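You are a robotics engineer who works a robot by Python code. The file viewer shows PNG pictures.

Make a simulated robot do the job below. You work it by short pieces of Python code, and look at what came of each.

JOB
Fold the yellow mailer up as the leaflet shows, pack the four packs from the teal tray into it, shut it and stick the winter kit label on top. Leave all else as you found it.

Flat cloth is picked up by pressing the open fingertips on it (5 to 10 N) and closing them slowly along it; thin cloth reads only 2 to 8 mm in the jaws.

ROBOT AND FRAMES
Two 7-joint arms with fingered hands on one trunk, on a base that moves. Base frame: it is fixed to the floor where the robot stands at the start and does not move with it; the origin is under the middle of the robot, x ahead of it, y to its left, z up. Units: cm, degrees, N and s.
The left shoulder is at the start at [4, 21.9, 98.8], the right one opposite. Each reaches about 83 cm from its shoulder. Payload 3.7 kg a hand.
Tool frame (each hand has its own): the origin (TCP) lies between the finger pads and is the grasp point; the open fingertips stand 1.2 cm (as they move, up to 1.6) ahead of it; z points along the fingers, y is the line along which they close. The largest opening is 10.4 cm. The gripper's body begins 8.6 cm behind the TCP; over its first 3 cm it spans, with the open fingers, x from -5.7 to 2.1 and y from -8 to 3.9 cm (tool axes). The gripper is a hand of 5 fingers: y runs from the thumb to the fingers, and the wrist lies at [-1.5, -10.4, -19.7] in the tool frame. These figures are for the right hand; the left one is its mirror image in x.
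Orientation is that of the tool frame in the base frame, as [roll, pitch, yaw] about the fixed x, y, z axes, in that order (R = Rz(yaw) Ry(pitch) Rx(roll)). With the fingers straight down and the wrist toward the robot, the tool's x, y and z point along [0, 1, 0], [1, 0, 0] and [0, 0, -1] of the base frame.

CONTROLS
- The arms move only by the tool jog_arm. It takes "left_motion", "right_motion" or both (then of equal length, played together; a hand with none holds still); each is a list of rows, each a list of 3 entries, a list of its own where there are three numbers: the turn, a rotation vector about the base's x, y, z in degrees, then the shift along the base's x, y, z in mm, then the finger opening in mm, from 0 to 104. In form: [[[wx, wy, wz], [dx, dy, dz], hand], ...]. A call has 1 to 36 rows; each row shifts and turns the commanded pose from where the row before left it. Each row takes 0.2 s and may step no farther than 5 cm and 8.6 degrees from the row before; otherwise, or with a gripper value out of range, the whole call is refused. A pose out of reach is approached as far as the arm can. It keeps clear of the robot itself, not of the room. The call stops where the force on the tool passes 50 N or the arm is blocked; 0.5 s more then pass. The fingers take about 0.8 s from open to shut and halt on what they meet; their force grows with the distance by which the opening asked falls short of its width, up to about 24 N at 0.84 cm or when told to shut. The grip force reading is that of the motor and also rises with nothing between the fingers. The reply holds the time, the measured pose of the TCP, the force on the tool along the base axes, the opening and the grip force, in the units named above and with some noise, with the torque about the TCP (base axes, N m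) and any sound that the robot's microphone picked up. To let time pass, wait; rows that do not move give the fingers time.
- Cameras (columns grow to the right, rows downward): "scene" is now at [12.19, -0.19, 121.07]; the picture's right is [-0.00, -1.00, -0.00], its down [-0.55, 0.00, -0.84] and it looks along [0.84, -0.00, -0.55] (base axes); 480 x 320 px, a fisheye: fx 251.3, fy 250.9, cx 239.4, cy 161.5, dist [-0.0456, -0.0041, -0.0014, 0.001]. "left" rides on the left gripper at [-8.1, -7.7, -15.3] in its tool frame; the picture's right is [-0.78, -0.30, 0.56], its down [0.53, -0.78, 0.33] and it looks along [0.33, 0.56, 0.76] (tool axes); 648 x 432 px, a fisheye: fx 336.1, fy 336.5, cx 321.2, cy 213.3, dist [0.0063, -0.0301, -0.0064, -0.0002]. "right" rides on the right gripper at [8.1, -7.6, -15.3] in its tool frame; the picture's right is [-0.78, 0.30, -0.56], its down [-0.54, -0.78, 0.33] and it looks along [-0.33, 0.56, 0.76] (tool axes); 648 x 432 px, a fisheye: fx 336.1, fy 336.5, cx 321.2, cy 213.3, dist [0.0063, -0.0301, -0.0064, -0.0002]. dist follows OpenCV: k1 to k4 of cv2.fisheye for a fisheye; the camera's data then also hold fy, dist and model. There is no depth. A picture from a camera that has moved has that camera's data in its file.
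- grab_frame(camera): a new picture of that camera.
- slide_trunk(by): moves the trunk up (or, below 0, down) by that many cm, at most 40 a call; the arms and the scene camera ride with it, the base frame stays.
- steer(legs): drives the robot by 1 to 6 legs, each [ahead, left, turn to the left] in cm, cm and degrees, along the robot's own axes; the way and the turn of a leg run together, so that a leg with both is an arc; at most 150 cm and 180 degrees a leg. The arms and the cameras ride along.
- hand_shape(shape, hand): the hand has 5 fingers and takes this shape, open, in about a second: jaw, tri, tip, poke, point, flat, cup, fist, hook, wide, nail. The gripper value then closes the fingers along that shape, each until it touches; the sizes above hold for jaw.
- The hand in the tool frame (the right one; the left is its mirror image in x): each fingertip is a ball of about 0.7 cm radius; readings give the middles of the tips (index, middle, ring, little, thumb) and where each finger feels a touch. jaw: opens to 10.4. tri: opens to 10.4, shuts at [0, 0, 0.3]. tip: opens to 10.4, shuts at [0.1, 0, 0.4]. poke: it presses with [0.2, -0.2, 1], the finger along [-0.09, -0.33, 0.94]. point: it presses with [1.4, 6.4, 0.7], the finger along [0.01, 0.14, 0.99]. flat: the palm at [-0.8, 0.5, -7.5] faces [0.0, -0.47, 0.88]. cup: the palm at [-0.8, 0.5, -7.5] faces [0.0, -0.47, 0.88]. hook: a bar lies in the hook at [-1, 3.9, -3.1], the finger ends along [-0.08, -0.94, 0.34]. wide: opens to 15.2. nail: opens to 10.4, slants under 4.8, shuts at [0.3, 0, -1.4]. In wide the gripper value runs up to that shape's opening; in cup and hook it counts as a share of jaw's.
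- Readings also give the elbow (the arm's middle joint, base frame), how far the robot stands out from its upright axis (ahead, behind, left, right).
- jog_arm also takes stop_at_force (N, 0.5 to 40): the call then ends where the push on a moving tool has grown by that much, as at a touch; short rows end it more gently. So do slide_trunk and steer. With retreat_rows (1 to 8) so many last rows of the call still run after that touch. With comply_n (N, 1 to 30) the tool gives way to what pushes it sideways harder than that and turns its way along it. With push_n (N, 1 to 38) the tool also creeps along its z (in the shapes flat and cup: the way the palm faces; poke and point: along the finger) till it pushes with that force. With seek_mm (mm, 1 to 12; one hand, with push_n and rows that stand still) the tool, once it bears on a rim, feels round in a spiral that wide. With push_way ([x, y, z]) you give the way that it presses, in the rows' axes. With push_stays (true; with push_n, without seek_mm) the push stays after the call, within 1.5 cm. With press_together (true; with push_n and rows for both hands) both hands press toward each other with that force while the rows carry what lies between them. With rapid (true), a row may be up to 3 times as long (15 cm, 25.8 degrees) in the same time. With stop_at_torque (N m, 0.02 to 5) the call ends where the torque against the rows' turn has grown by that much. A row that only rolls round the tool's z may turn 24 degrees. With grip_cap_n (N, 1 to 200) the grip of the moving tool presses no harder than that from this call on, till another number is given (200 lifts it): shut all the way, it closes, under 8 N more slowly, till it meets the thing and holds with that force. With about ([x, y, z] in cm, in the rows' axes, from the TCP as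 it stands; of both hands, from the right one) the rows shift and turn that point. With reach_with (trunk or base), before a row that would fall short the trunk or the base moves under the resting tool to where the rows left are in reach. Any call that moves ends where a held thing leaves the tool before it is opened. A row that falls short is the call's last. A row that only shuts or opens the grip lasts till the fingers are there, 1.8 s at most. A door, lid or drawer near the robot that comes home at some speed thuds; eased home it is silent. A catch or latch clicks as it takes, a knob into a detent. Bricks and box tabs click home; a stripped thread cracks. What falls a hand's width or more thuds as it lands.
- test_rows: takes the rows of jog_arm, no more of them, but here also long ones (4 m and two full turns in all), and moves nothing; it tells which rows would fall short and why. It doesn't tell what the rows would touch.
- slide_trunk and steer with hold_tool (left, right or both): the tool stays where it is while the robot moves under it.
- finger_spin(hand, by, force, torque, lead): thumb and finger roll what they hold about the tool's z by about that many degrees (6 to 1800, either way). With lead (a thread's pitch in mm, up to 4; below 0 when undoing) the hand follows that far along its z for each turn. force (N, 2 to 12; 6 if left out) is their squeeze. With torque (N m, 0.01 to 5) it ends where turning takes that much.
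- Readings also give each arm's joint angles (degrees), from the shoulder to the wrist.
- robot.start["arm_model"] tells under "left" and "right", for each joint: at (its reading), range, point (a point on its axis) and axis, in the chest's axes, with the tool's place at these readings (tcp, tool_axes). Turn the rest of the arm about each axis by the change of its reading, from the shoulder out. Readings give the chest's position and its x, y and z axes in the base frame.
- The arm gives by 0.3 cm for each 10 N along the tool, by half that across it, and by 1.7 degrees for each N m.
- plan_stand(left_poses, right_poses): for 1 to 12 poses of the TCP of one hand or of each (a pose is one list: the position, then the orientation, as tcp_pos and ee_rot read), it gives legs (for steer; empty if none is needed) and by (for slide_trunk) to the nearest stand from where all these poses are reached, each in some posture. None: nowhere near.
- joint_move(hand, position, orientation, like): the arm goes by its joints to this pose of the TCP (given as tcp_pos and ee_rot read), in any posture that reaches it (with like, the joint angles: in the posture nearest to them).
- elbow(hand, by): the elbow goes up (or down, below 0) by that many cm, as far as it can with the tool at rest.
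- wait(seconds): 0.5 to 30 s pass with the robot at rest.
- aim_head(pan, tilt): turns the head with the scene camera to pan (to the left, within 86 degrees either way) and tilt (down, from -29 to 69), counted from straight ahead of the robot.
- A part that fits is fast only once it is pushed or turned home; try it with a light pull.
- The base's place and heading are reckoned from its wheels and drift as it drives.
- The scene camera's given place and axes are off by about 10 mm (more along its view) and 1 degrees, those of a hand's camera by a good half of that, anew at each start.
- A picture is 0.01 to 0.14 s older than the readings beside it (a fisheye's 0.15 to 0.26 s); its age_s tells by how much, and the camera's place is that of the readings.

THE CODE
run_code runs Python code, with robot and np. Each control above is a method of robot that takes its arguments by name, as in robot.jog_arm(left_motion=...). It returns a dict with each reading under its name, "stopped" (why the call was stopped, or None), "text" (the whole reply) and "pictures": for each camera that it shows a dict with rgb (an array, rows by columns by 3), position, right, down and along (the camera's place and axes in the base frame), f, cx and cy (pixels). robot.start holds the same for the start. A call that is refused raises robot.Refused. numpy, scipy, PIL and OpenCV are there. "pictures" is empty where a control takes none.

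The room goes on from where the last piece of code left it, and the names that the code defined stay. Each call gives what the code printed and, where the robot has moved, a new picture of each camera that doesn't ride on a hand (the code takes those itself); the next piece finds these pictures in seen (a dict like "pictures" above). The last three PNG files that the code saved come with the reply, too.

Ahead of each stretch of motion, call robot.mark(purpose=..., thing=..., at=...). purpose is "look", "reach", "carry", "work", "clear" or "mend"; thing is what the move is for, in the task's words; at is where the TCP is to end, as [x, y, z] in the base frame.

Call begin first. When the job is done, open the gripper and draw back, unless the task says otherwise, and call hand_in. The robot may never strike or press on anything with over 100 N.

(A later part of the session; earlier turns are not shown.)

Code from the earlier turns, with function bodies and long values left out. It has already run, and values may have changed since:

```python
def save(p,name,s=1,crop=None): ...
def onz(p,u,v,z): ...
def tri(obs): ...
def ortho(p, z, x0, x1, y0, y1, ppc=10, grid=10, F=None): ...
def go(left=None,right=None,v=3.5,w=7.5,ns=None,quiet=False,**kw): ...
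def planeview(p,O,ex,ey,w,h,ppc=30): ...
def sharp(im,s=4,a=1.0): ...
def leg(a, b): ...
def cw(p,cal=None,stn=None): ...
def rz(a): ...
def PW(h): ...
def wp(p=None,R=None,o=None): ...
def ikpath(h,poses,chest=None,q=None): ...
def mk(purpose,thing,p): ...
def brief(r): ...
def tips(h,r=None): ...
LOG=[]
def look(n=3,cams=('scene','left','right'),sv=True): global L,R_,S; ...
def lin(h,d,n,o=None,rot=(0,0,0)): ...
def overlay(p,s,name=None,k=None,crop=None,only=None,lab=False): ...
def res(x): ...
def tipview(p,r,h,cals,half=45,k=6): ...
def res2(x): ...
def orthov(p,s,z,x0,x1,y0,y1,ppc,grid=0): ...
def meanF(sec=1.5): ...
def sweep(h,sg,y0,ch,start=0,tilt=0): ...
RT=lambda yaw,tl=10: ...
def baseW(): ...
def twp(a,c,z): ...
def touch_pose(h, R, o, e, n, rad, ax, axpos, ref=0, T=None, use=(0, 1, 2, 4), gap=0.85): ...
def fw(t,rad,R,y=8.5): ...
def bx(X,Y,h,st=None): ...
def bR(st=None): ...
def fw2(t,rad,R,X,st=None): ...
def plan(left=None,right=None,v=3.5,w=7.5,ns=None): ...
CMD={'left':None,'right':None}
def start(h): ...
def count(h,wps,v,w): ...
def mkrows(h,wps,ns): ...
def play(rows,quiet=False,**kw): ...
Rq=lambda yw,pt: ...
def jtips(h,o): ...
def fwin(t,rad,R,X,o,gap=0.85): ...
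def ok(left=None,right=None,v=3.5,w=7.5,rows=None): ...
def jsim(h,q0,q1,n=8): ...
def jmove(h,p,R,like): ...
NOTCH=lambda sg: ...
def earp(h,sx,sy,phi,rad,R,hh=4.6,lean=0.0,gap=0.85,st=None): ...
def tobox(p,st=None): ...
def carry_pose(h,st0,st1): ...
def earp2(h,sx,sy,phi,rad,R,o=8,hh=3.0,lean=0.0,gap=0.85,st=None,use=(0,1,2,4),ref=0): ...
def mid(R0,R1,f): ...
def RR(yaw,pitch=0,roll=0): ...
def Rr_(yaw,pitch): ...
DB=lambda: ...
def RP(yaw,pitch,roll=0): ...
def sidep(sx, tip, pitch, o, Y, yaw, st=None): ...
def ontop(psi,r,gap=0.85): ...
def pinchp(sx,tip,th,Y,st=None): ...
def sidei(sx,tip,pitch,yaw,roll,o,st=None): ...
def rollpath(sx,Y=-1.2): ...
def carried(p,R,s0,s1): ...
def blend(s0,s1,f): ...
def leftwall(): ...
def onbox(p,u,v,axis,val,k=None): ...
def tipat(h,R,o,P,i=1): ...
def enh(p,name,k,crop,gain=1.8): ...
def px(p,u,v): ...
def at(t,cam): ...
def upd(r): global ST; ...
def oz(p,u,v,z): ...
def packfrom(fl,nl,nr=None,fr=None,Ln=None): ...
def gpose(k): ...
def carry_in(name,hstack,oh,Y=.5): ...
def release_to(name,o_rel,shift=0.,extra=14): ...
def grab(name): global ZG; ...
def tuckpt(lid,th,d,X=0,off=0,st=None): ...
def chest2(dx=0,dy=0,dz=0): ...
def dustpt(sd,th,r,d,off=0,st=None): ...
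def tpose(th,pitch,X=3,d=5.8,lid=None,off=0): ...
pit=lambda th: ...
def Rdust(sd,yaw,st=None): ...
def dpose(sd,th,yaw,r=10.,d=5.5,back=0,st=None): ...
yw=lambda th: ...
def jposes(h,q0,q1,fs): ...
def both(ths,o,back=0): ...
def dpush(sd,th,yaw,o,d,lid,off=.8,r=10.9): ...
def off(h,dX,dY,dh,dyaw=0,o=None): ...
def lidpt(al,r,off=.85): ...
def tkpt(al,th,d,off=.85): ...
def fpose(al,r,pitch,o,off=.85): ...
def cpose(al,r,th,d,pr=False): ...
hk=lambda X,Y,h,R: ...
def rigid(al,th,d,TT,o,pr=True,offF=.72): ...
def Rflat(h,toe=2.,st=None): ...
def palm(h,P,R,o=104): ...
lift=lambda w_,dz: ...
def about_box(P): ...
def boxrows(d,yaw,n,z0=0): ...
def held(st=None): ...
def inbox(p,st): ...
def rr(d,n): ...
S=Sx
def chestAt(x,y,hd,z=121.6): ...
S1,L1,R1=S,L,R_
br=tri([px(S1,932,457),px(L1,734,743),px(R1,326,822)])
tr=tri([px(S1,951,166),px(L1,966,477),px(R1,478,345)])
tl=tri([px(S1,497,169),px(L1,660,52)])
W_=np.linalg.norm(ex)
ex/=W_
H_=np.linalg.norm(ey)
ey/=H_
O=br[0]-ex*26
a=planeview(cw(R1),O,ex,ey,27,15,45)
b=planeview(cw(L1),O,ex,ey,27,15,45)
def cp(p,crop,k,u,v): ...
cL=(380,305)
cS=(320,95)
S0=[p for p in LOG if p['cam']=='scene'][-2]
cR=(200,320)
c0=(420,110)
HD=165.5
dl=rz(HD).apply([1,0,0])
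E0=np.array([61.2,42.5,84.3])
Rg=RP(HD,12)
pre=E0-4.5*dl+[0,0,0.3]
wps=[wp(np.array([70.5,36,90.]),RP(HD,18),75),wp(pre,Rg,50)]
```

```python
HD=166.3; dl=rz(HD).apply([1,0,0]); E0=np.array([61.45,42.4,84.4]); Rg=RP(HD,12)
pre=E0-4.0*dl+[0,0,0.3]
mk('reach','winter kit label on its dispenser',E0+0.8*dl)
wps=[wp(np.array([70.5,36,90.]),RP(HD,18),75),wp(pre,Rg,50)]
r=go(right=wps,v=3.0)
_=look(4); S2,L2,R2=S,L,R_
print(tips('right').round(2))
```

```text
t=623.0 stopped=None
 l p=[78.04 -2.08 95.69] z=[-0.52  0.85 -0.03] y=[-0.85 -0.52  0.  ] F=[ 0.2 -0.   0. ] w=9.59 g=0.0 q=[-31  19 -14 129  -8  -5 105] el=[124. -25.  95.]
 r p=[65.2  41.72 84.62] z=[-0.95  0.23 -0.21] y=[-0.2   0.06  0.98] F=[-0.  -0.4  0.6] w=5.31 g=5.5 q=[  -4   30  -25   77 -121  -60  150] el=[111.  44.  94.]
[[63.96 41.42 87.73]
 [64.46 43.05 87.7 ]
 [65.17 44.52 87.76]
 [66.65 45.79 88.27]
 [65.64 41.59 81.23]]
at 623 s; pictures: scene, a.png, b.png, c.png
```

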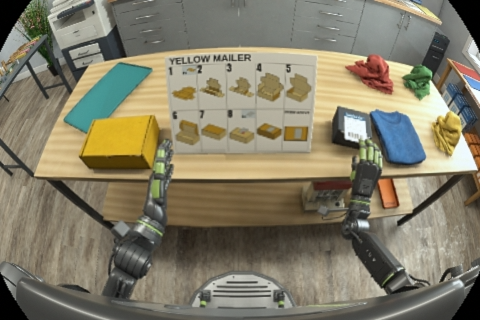

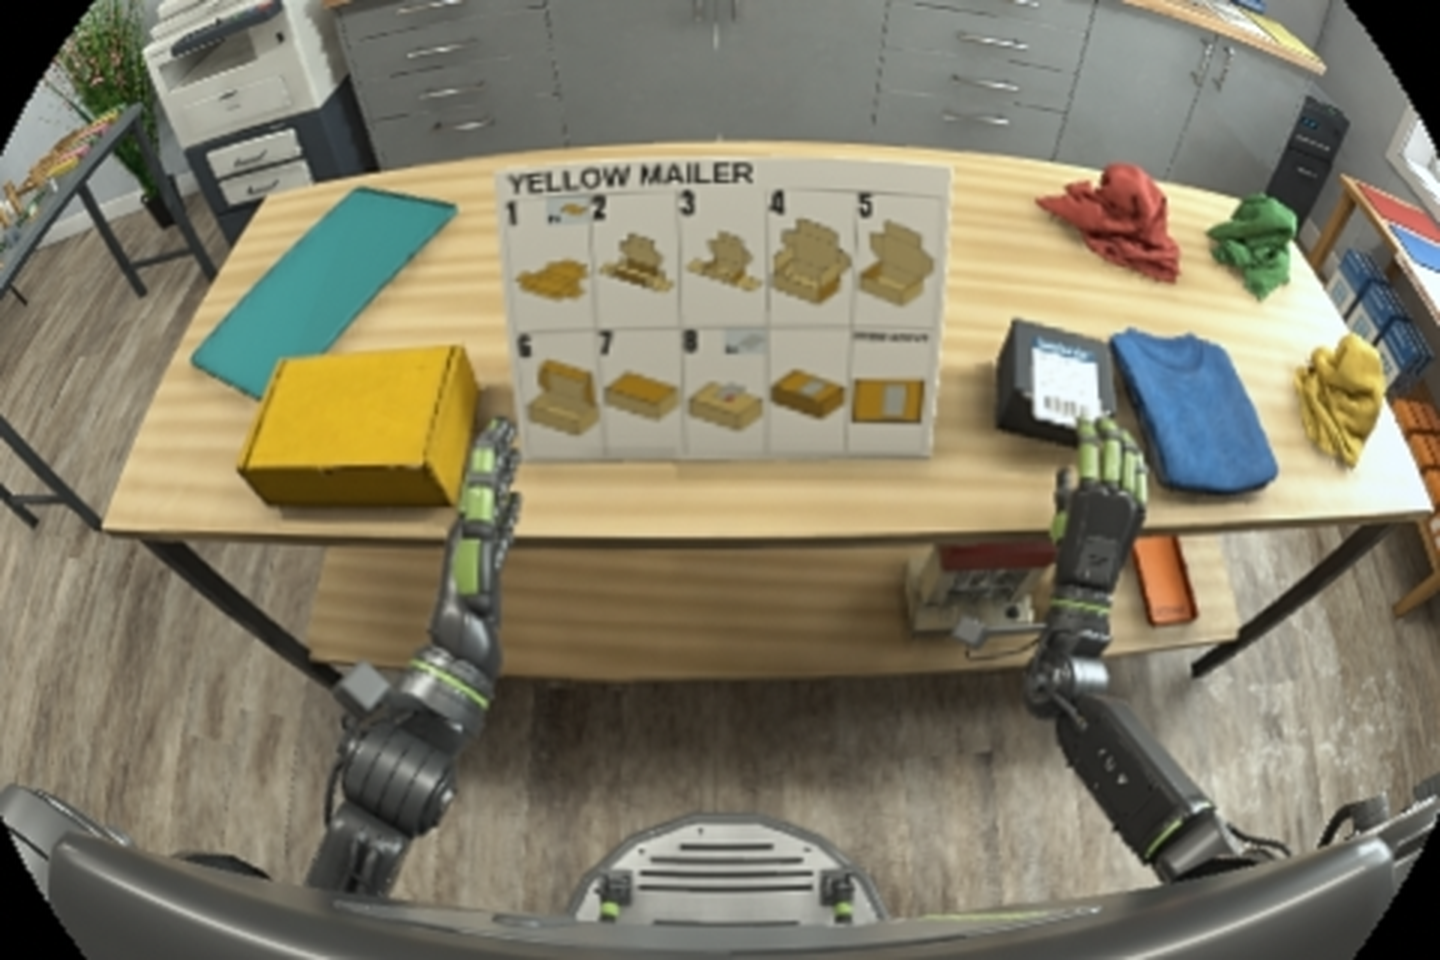

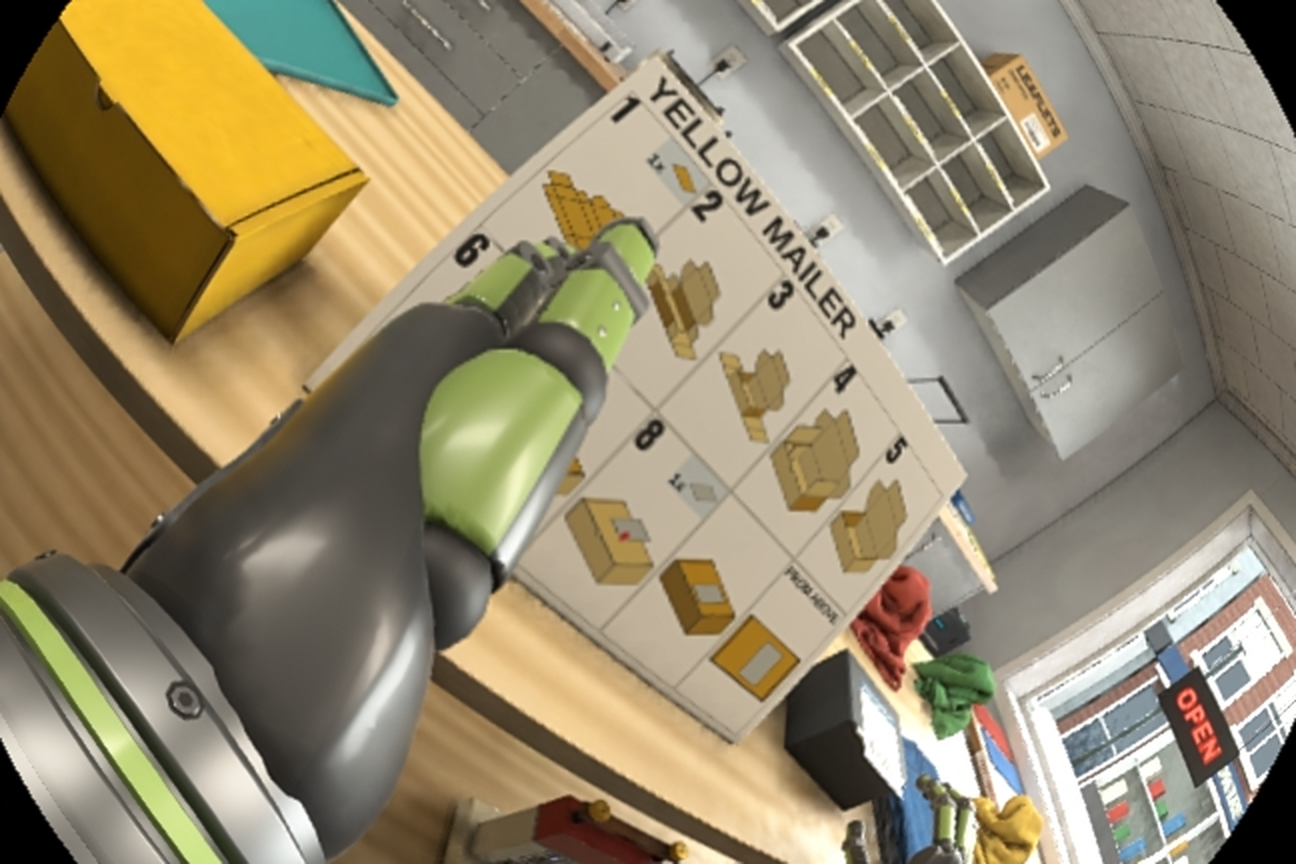

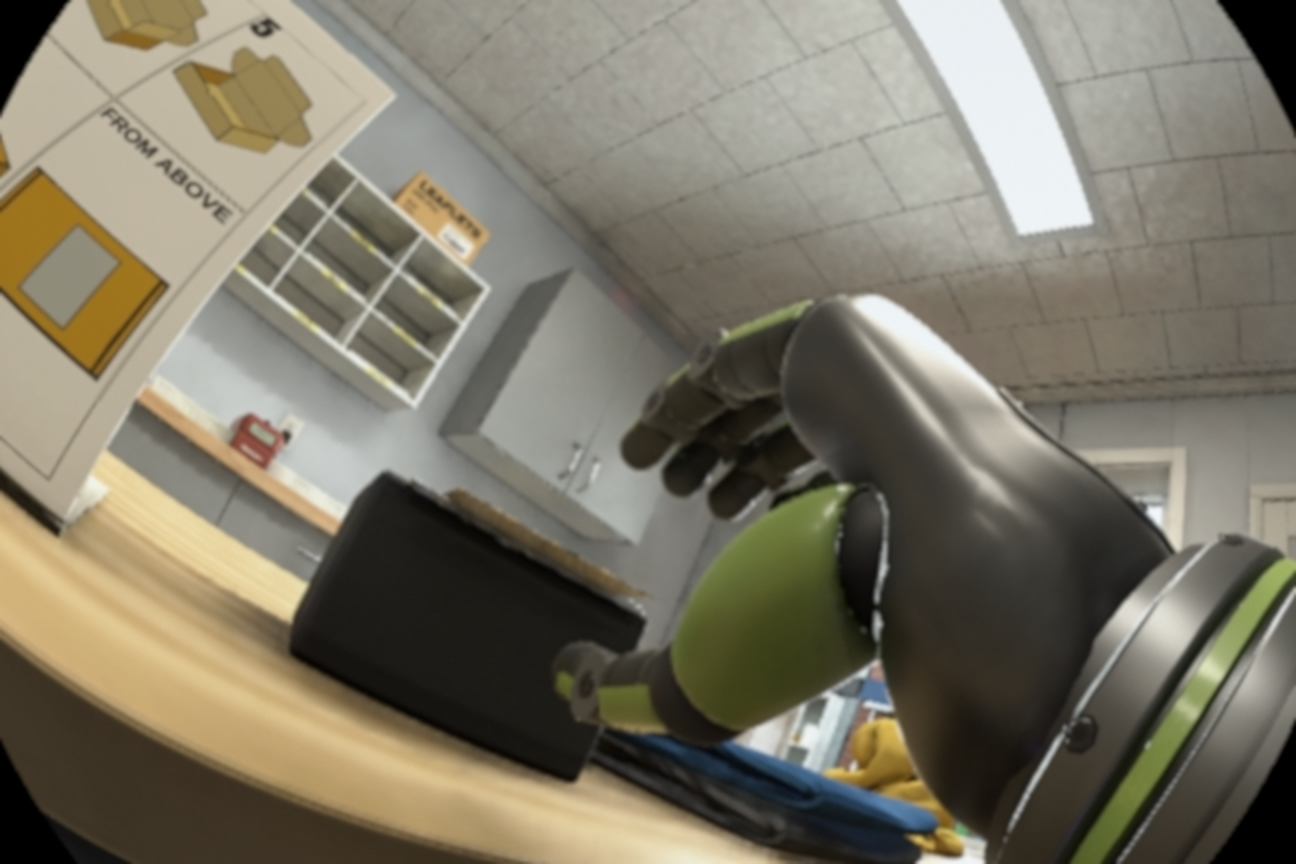

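```python
enh(R2,'a.png',8,(170,215,340,330),1.5)
enh(S2,'b.png',14,(325,100,395,160),1.0)
o=ortho(cw(S2),84.4,44,68,32,56,35,2); save(o,'c.png')
print(tri([px(R2,460,488),cp(L1,cL,8,415,578),px(S2,1035,420)]))
print(tri([px(R2,650,597),cp(L1,cL,8,570,752),cp(S1,cS,10,473,493),cp(R1,cR,8,1003,650)]))
print(tri([px(R2,650,597),cp(R1,cR,8,1003,650)]))
```

```text
(array([60.62, 38.34, 84.35]), [array([1.6, 2.5]), array([0.7, 2.1]), array([-1.3, -1.3])])
(array([62.29, 45.91, 84.34]), [array([2.5, 2.8]), array([-0.1,  1.2]), array([-0.9, -0.7]), array([ 0.2, -1.8])])
(array([62.81, 45.26, 84.34]), [array([1.7, 0.2]), array([-1. , -0.2])])
at 623 s; pictures: a.png, b.png, c.png
```

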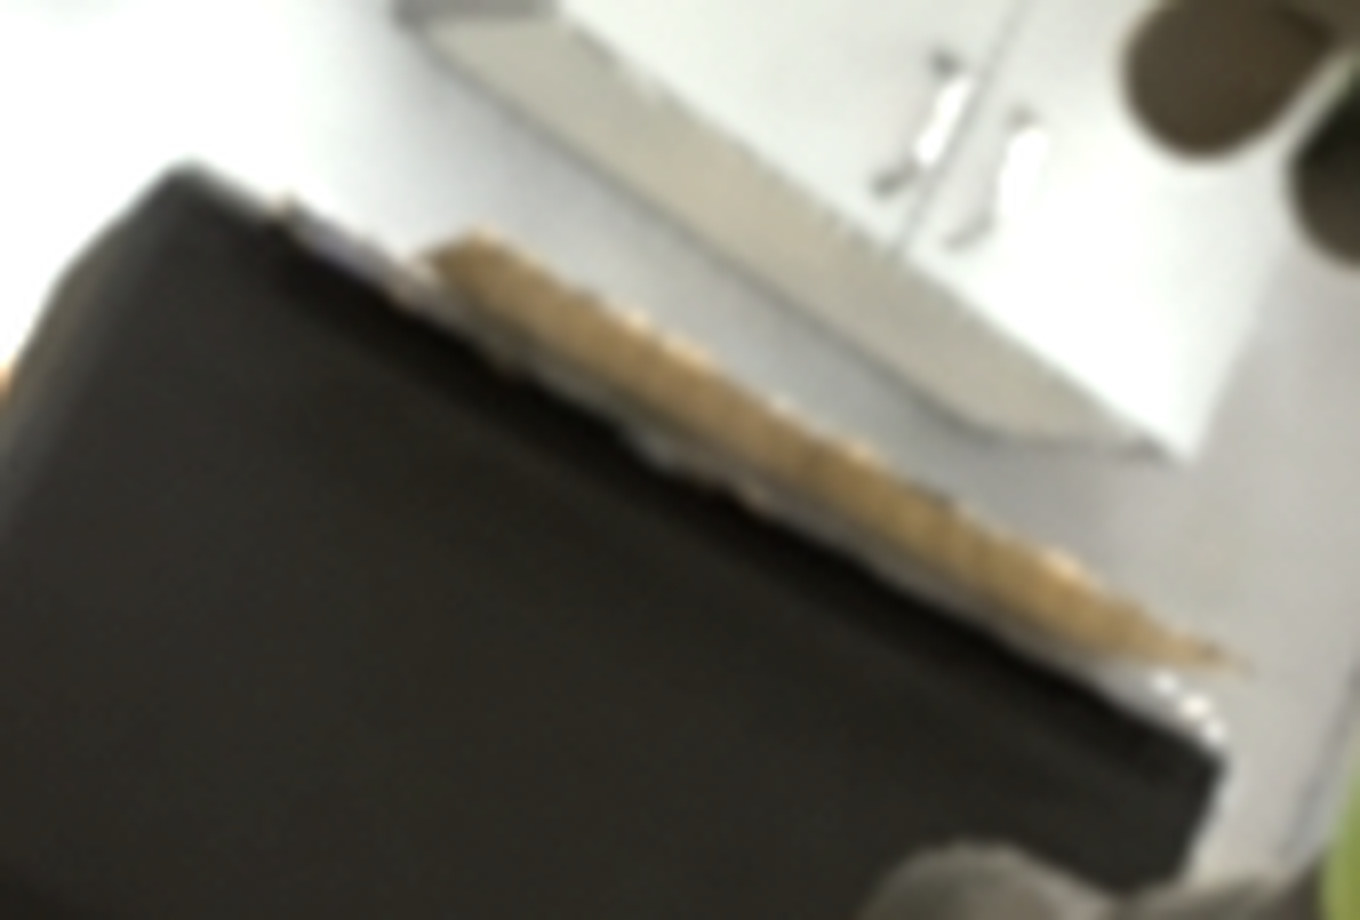

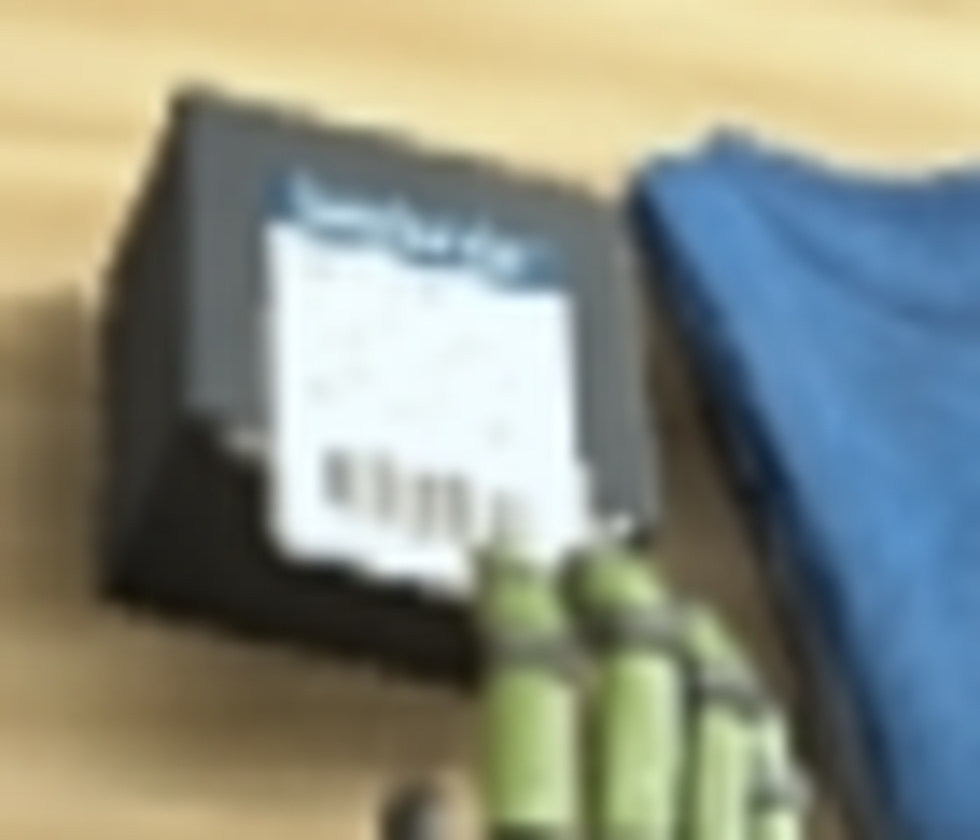

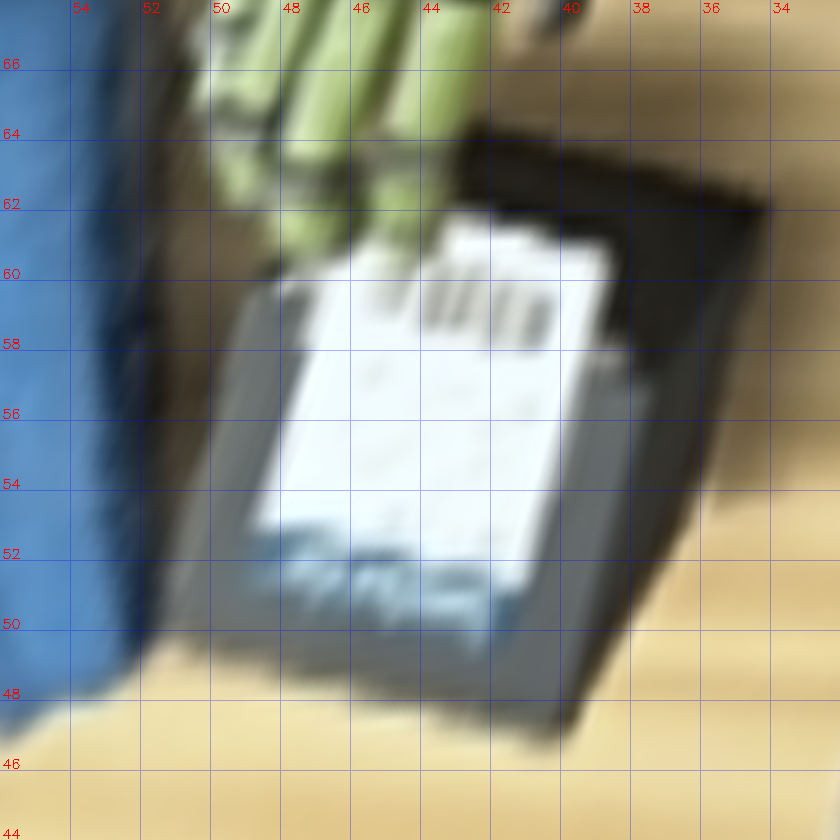

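```python
HD=166.4; dl=rz(HD).apply([1,0,0]); E0=np.array([61.55,42.15,84.35]); Rg=RP(HD,12)
G=E0+0.9*dl+[0,0,0.05]
mk('reach','winter kit label on its dispenser',G)
rows=plan(right=[wp(G+[0,0,0.1]-1.2*dl,Rg,32),wp(G,Rg,22)],ns=[3,2])
rows['right']+= [[[0,0,0],[0,0,0],12.],[[0,0,0],[0,0,0],0.],[[0,0,0],[0,0,0],0.],[[0,0,0],[0,0,0],0.]]
r=play(rows,grip_cap_n=15)
print(r.get('right_touch'),r['right_moment'] if 'right_moment' in r else '')
_=look(4); S3,L3,R3=S,L,R_
print(tips('right').round(2))
```

```text
t=626.5 stopped=None
 l p=[78.05 -2.1  95.69] z=[-0.52  0.85 -0.03] y=[-0.85 -0.52  0.  ] F=[-0.1  0.1  0.2] w=9.59 g=0.1 q=[-31  19 -14 129  -8  -5 105] el=[124. -25.  95.]
 r p=[60.78 42.39 84.47] z=[-0.95  0.23 -0.2 ] y=[-0.2   0.04  0.98] F=[-0.8  1.   0.9] w=0.06 g=14.4 q=[   5   28  -27   68 -121  -58  153] el=[107.  43.  93.]
 ! left_mean force: [0.0, 0.04, -0.16]
 ! right_mean force: [0.07, 0.03, 1.25]
 ! right_touch: [[0.62, 0.19, 0.33], [-1.13, 0.16, 0.48], [-2.82, 0.12, 0.13], -, [0.06, 0.05, 0.05]]
[[0.62, 0.19, 0.33], [-1.13, 0.16, 0.48], [-2.82, 0.12, 0.13], None, [0.06, 0.05, 0.05]] [-0.05, -0.1, 0.0]
[[60.22 41.86 85.05]
 [60.47 43.54 85.06]
 [61.25 45.17 85.17]
 [62.83 46.35 85.22]
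 [60.61 42.46 84.02]]
at 627 s; pictures: scene, a.png, b.png, c.png
```

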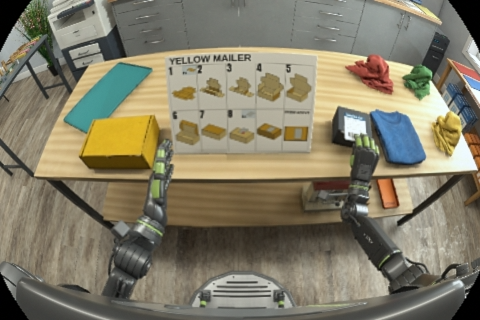

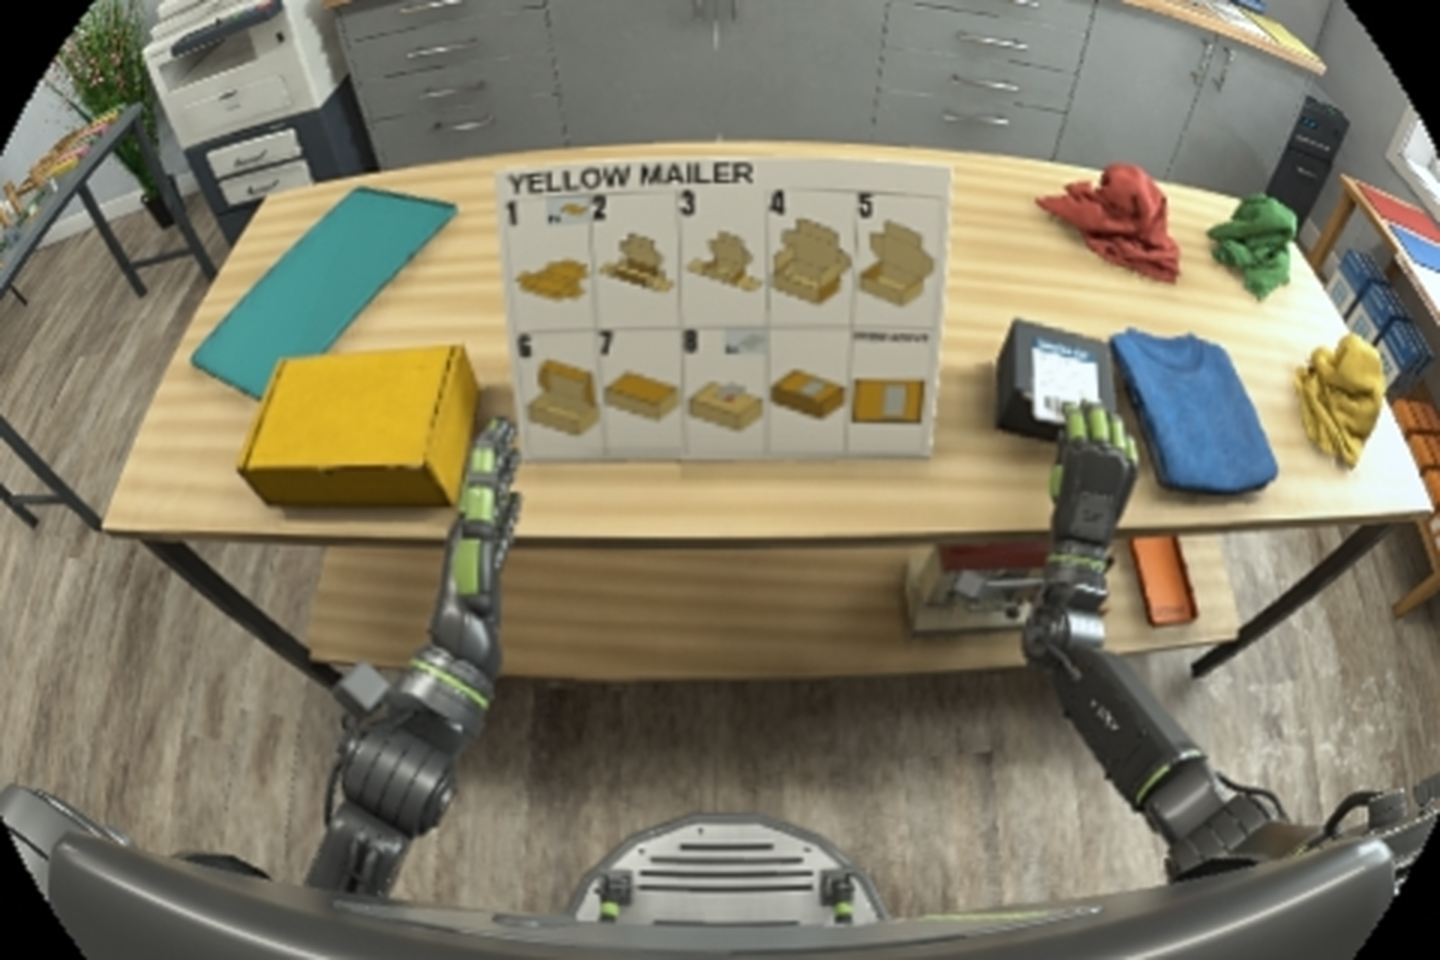

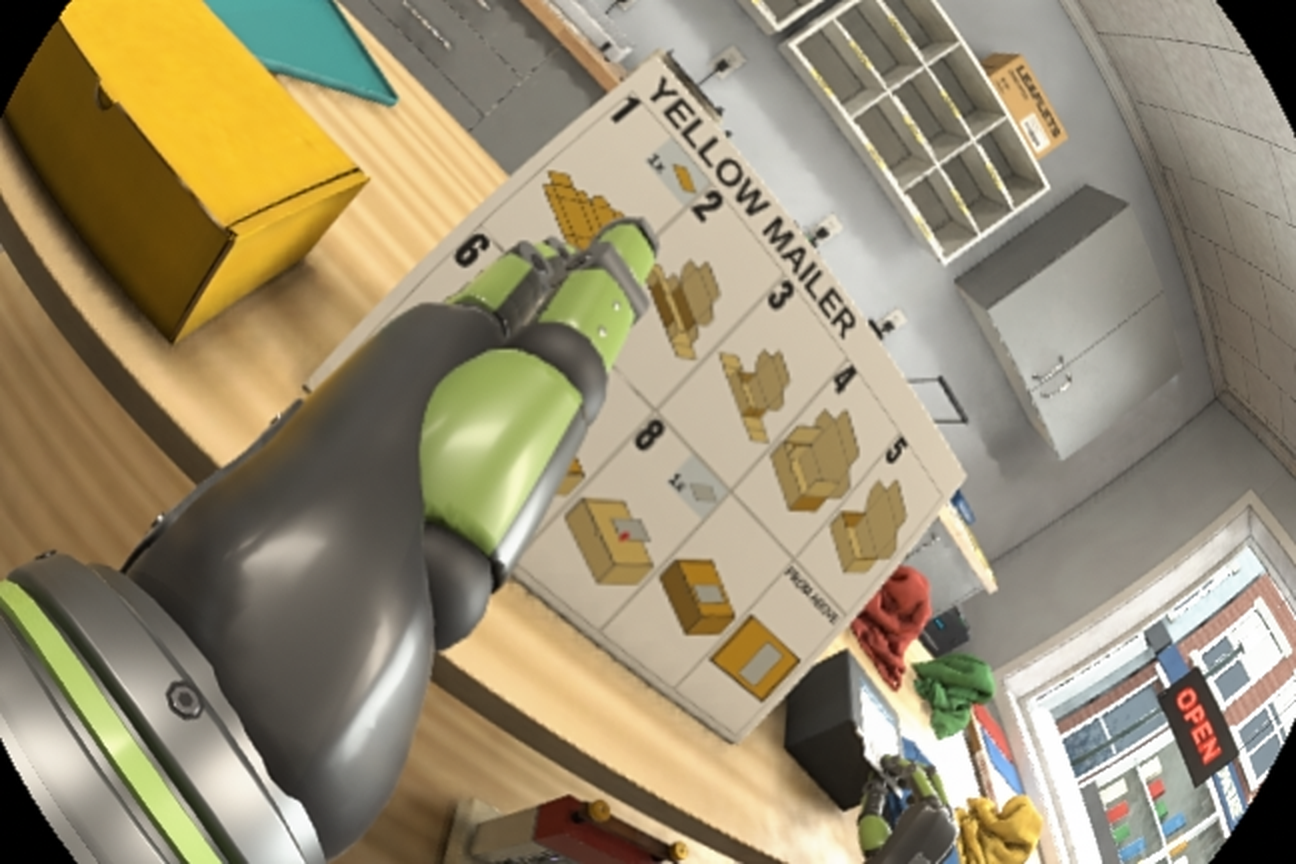

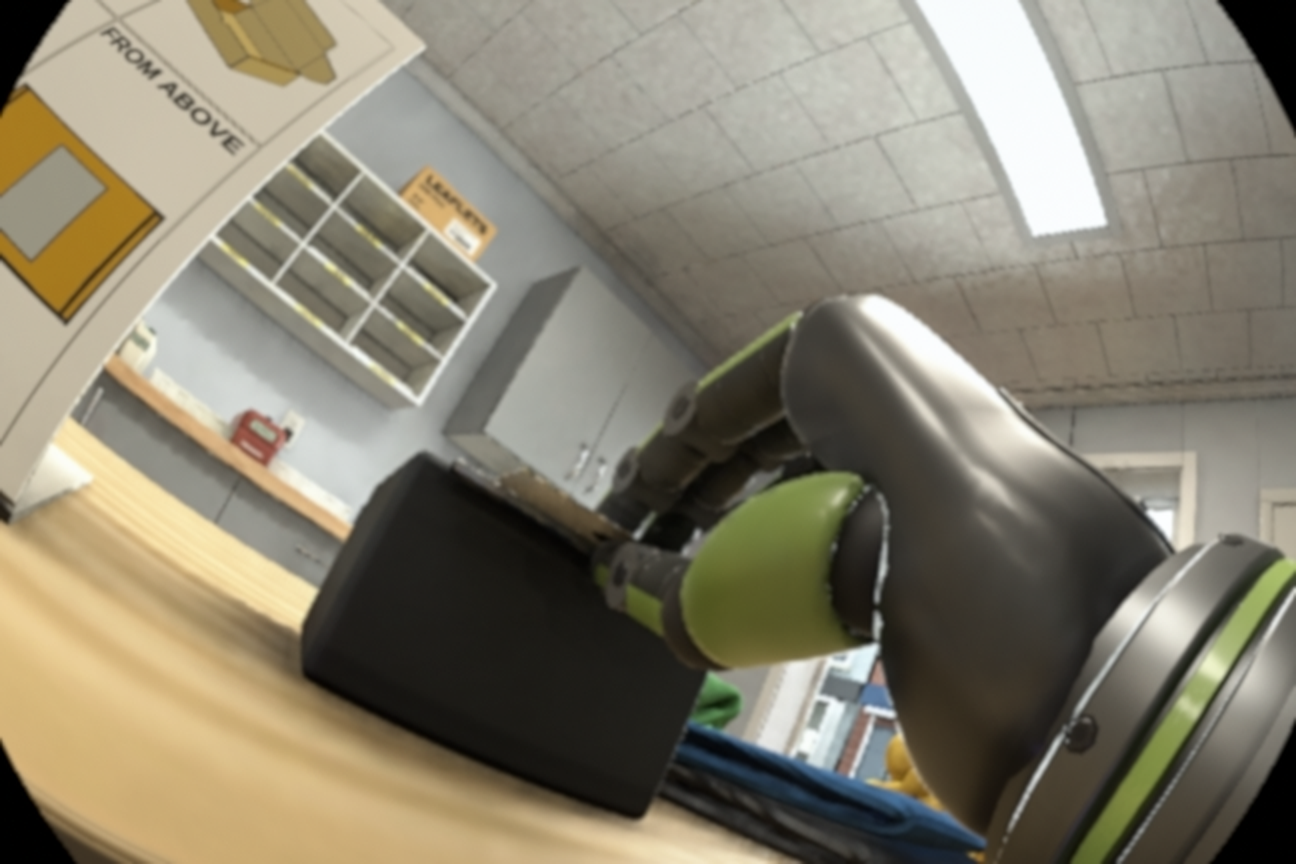

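```python
mk('work','winter kit label: peel it off the dispenser',PW('right')+[0,0,3.0])
CMD['right']=None
r=play({'right':lin('right',[0,0,3.0],7,0)},stop_at_force=7)
print(r.get('right_touch'),r['right_moment'])
_=look(4); S4,L4,R4=S,L,R_
enh(L4,'b.png',8,(380,305,500,425),1.1)
```

```text
t=628.4 stopped=None
 l p=[78.06 -2.09 95.69] z=[-0.52  0.85 -0.03] y=[-0.85 -0.52  0.  ] F=[-1.  -0.1  0.4] w=9.59 g=0.0 q=[-31  19 -14 129  -8  -5 105] el=[124. -25.  95.]
 r p=[60.66 42.26 87.41] z=[-0.95  0.23 -0.21] y=[-0.2   0.05  0.98] F=[0.1 0.  1. ] w=0.08 g=14.8 q=[   2   29  -23   76 -120  -53  148] el=[108.  44.  94.]
 ! right_touch: [[0.69, 0.26, 0.25], [-0.98, 0.09, 0.29], [-2.54, -0.05, -0.1], -, [0.01, 0.22, 0.17]]
[[0.69, 0.26, 0.25], [-0.98, 0.09, 0.29], [-2.54, -0.05, -0.1], None, [0.01, 0.22, 0.17]] [-0.01, 0.02, 0.0]
at 628 s; pictures: scene, a.png, c.png, b.png
```

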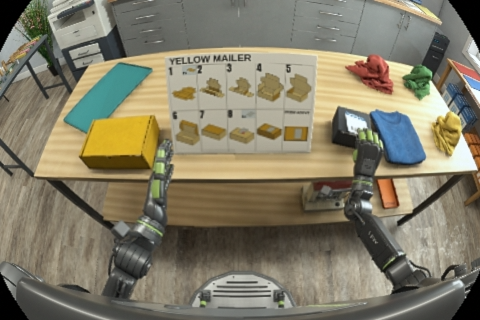

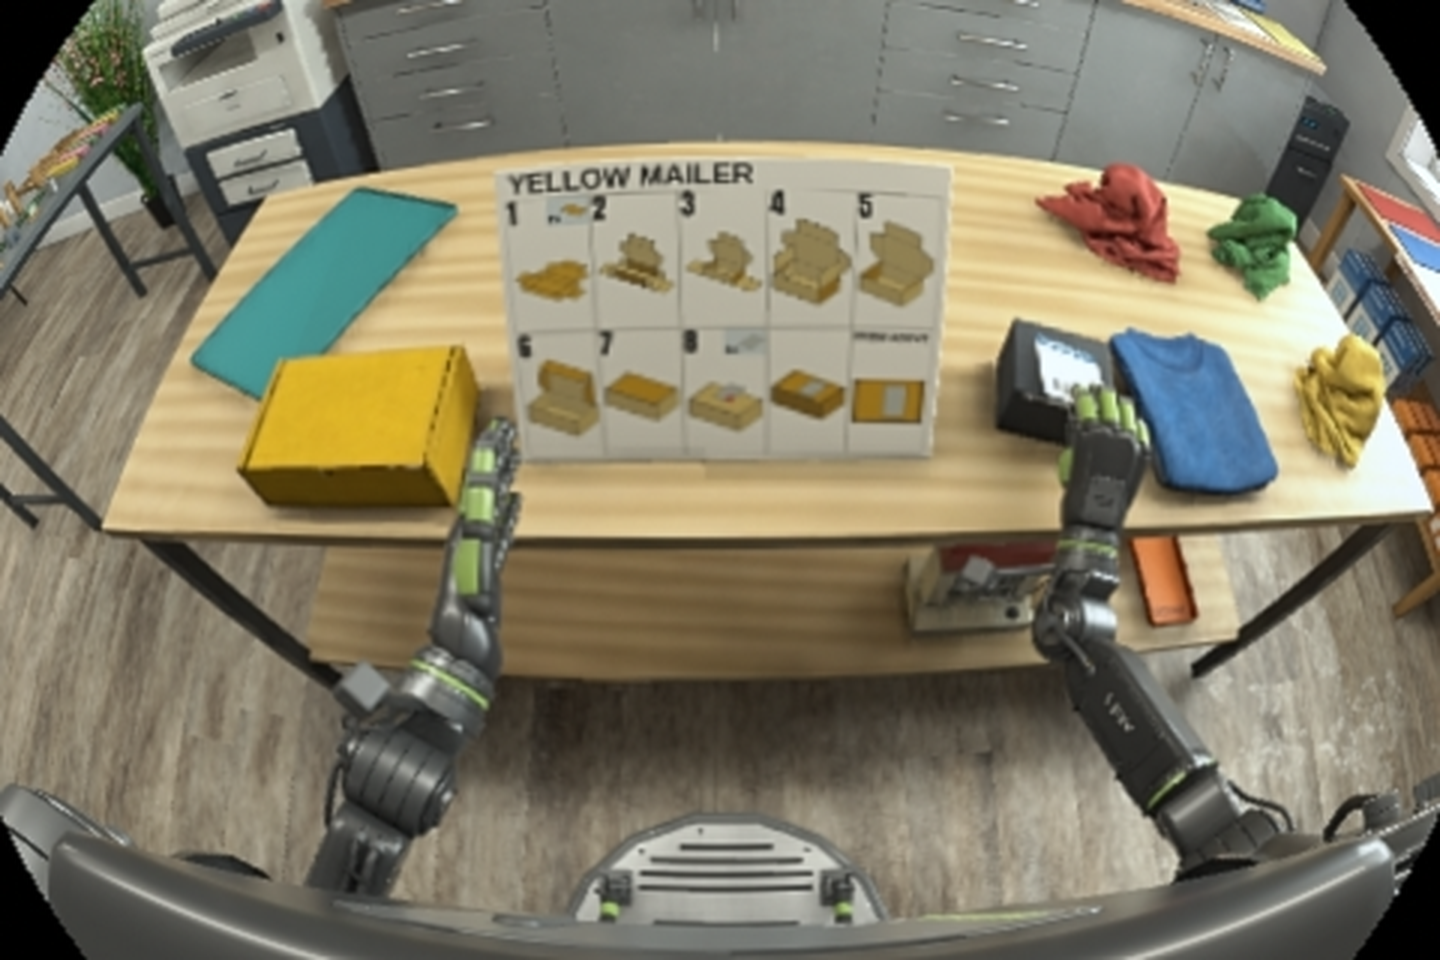

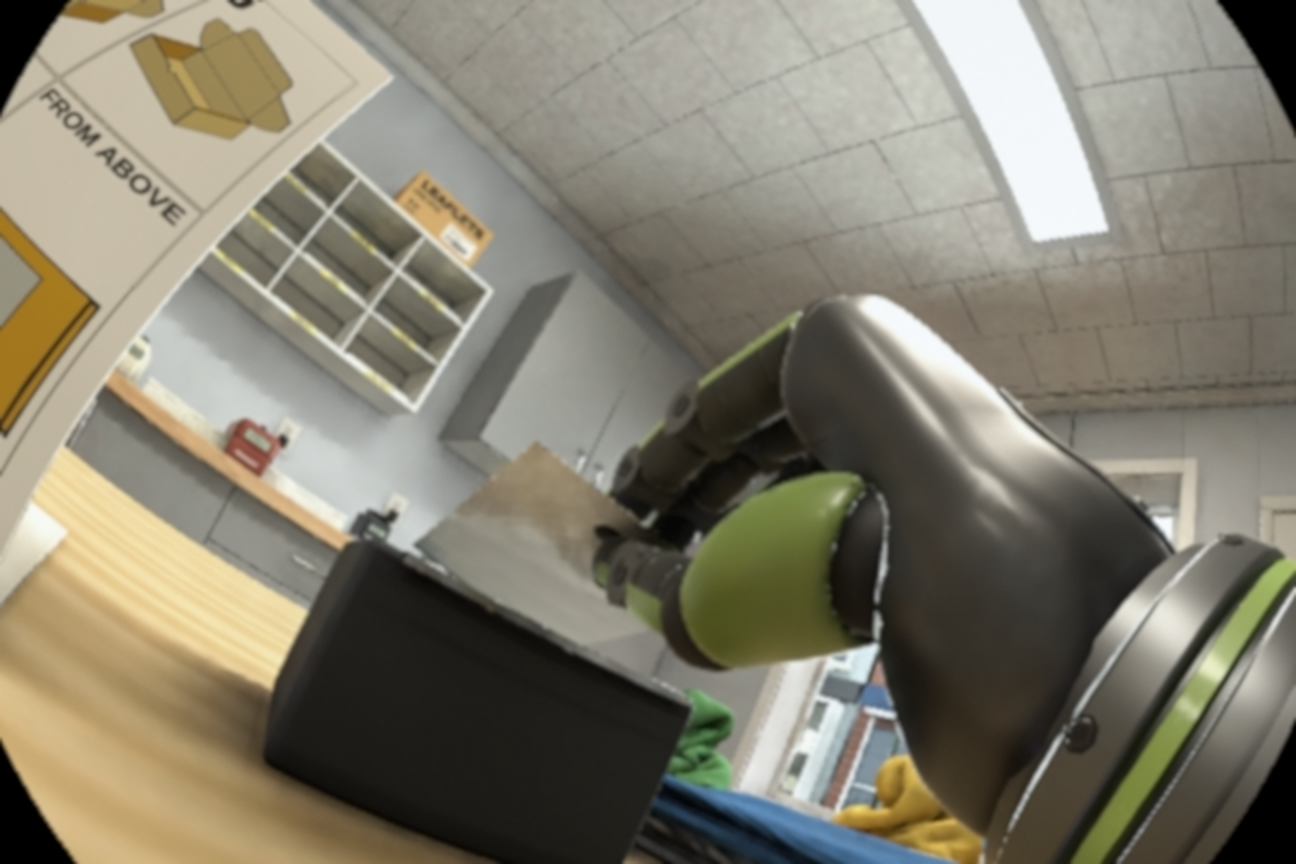

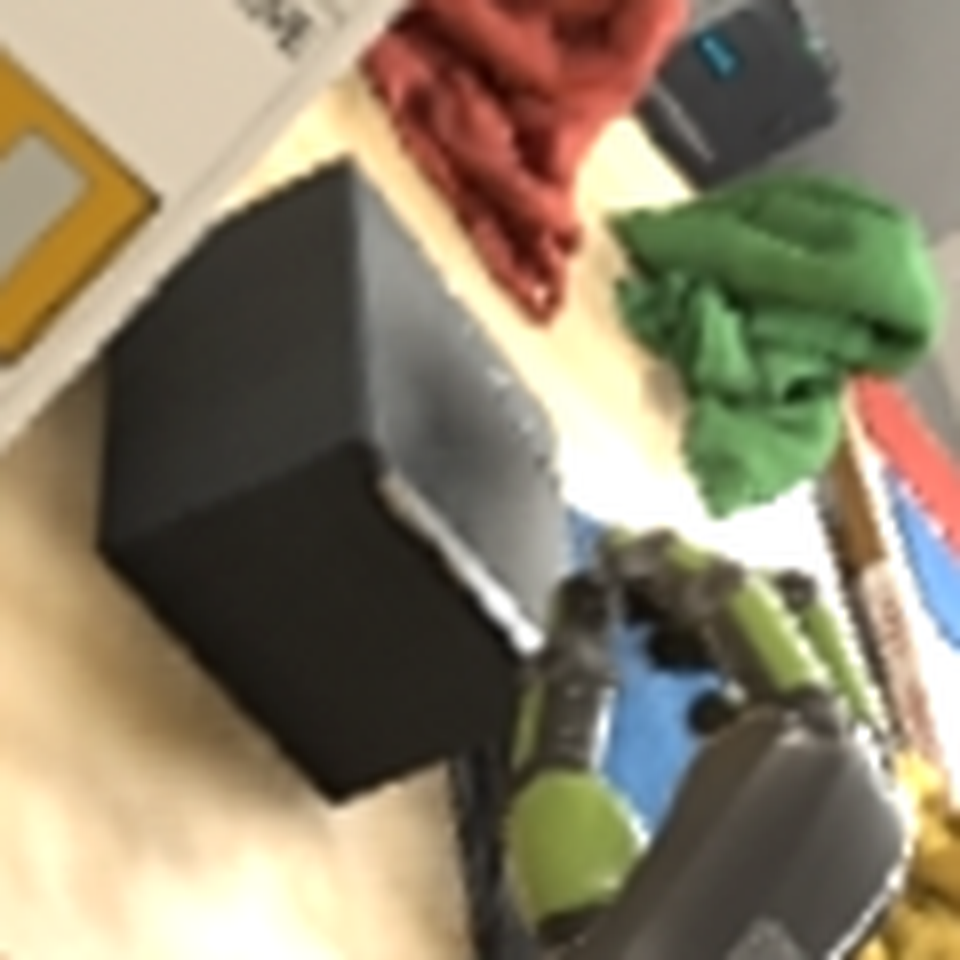

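```python
mk('carry','winter kit label to the lid of the mailer',np.array([63.5,-30.3,87.3]))
wps=[wp(np.array([62.0,41.5,91.5]),RP(168,13),0),wp(np.array([67.,34,94.5]),RP(174,15),0),wp(np.array([72.,23.5,95.]),RP(179.7,17),0)]
if ok(right=wps,v=3.0):
    r=go(right=wps,v=3.0)
    print(r.get('right_touch'))
    if r['stopped'] is None and r.get('right_touch'):
        l=leg(np.array(baseW()),np.array([112,-46,180.])); print(l)
        r=upd(robot.steer(legs=[l])); CMD['left']=None; CMD['right']=None; brief(r); print(baseW())
_=look(4); S5,L5,R5=S,L,R_
```

```text
t=631.5 stopped=None
 l p=[78.16 -2.2  95.79] z=[-0.52  0.85 -0.03] y=[-0.85 -0.52  0.  ] F=[-0.2  0.   0.4] w=9.59 g=0.0 q=[-31  19 -14 129  -8  -5 105] el=[124. -25.  95.]
 r p=[71.8  23.27 94.95] z=[-0.96  0.   -0.29] y=[-0.29 -0.    0.96] F=[0.8 0.5 0. ] w=0.0 g=14.8 q=[ -19   22  -27  117 -114  -38  118] el=[119.  40.  93.]
 ! right_touch: [[0.69, 0.3, 0.35], [-0.97, -0.02, 0.33], [-2.59, -0.21, -0.07], -, [-0.06, 0.17, 0.18]]
[[0.69, 0.3, 0.35], [-0.97, -0.02, 0.33], [-2.59, -0.21, -0.07], None, [-0.06, 0.17, 0.18]]
[2.21, 53.48, 0.1]
t=634.9 stopped=None
 l p=[ 75.96 -55.22  95.87] z=[-0.53  0.85 -0.03] y=[-0.85 -0.53  0.01] F=[ 0.2 -0.6 -0.9] w=9.59 g=0.0 q=[-31  19 -14 129  -8  -5 105] el=[122. -78.  95.]
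 r p=[ 69.44 -29.83  94.97] z=[-0.96  0.   -0.29] y=[-0.29 -0.    0.96] F=[-0.2  0.7  0.2] w=0.03 g=14.7 q=[ -19   22  -27  116 -114  -38  118] el=[116. -13.  93.]
 ! right_touch: [[0.61, 0.15, 0.35], [-0.98, -0.04, 0.32], [-2.55, -0.19, -0.11], -, [-0.09, 0.1, 0.22]]
(np.float64(112.58564050884821), np.float64(-45.927767734655426), -179.8)
at 635 s; pictures: scene, a.png, b.png, c.png
```

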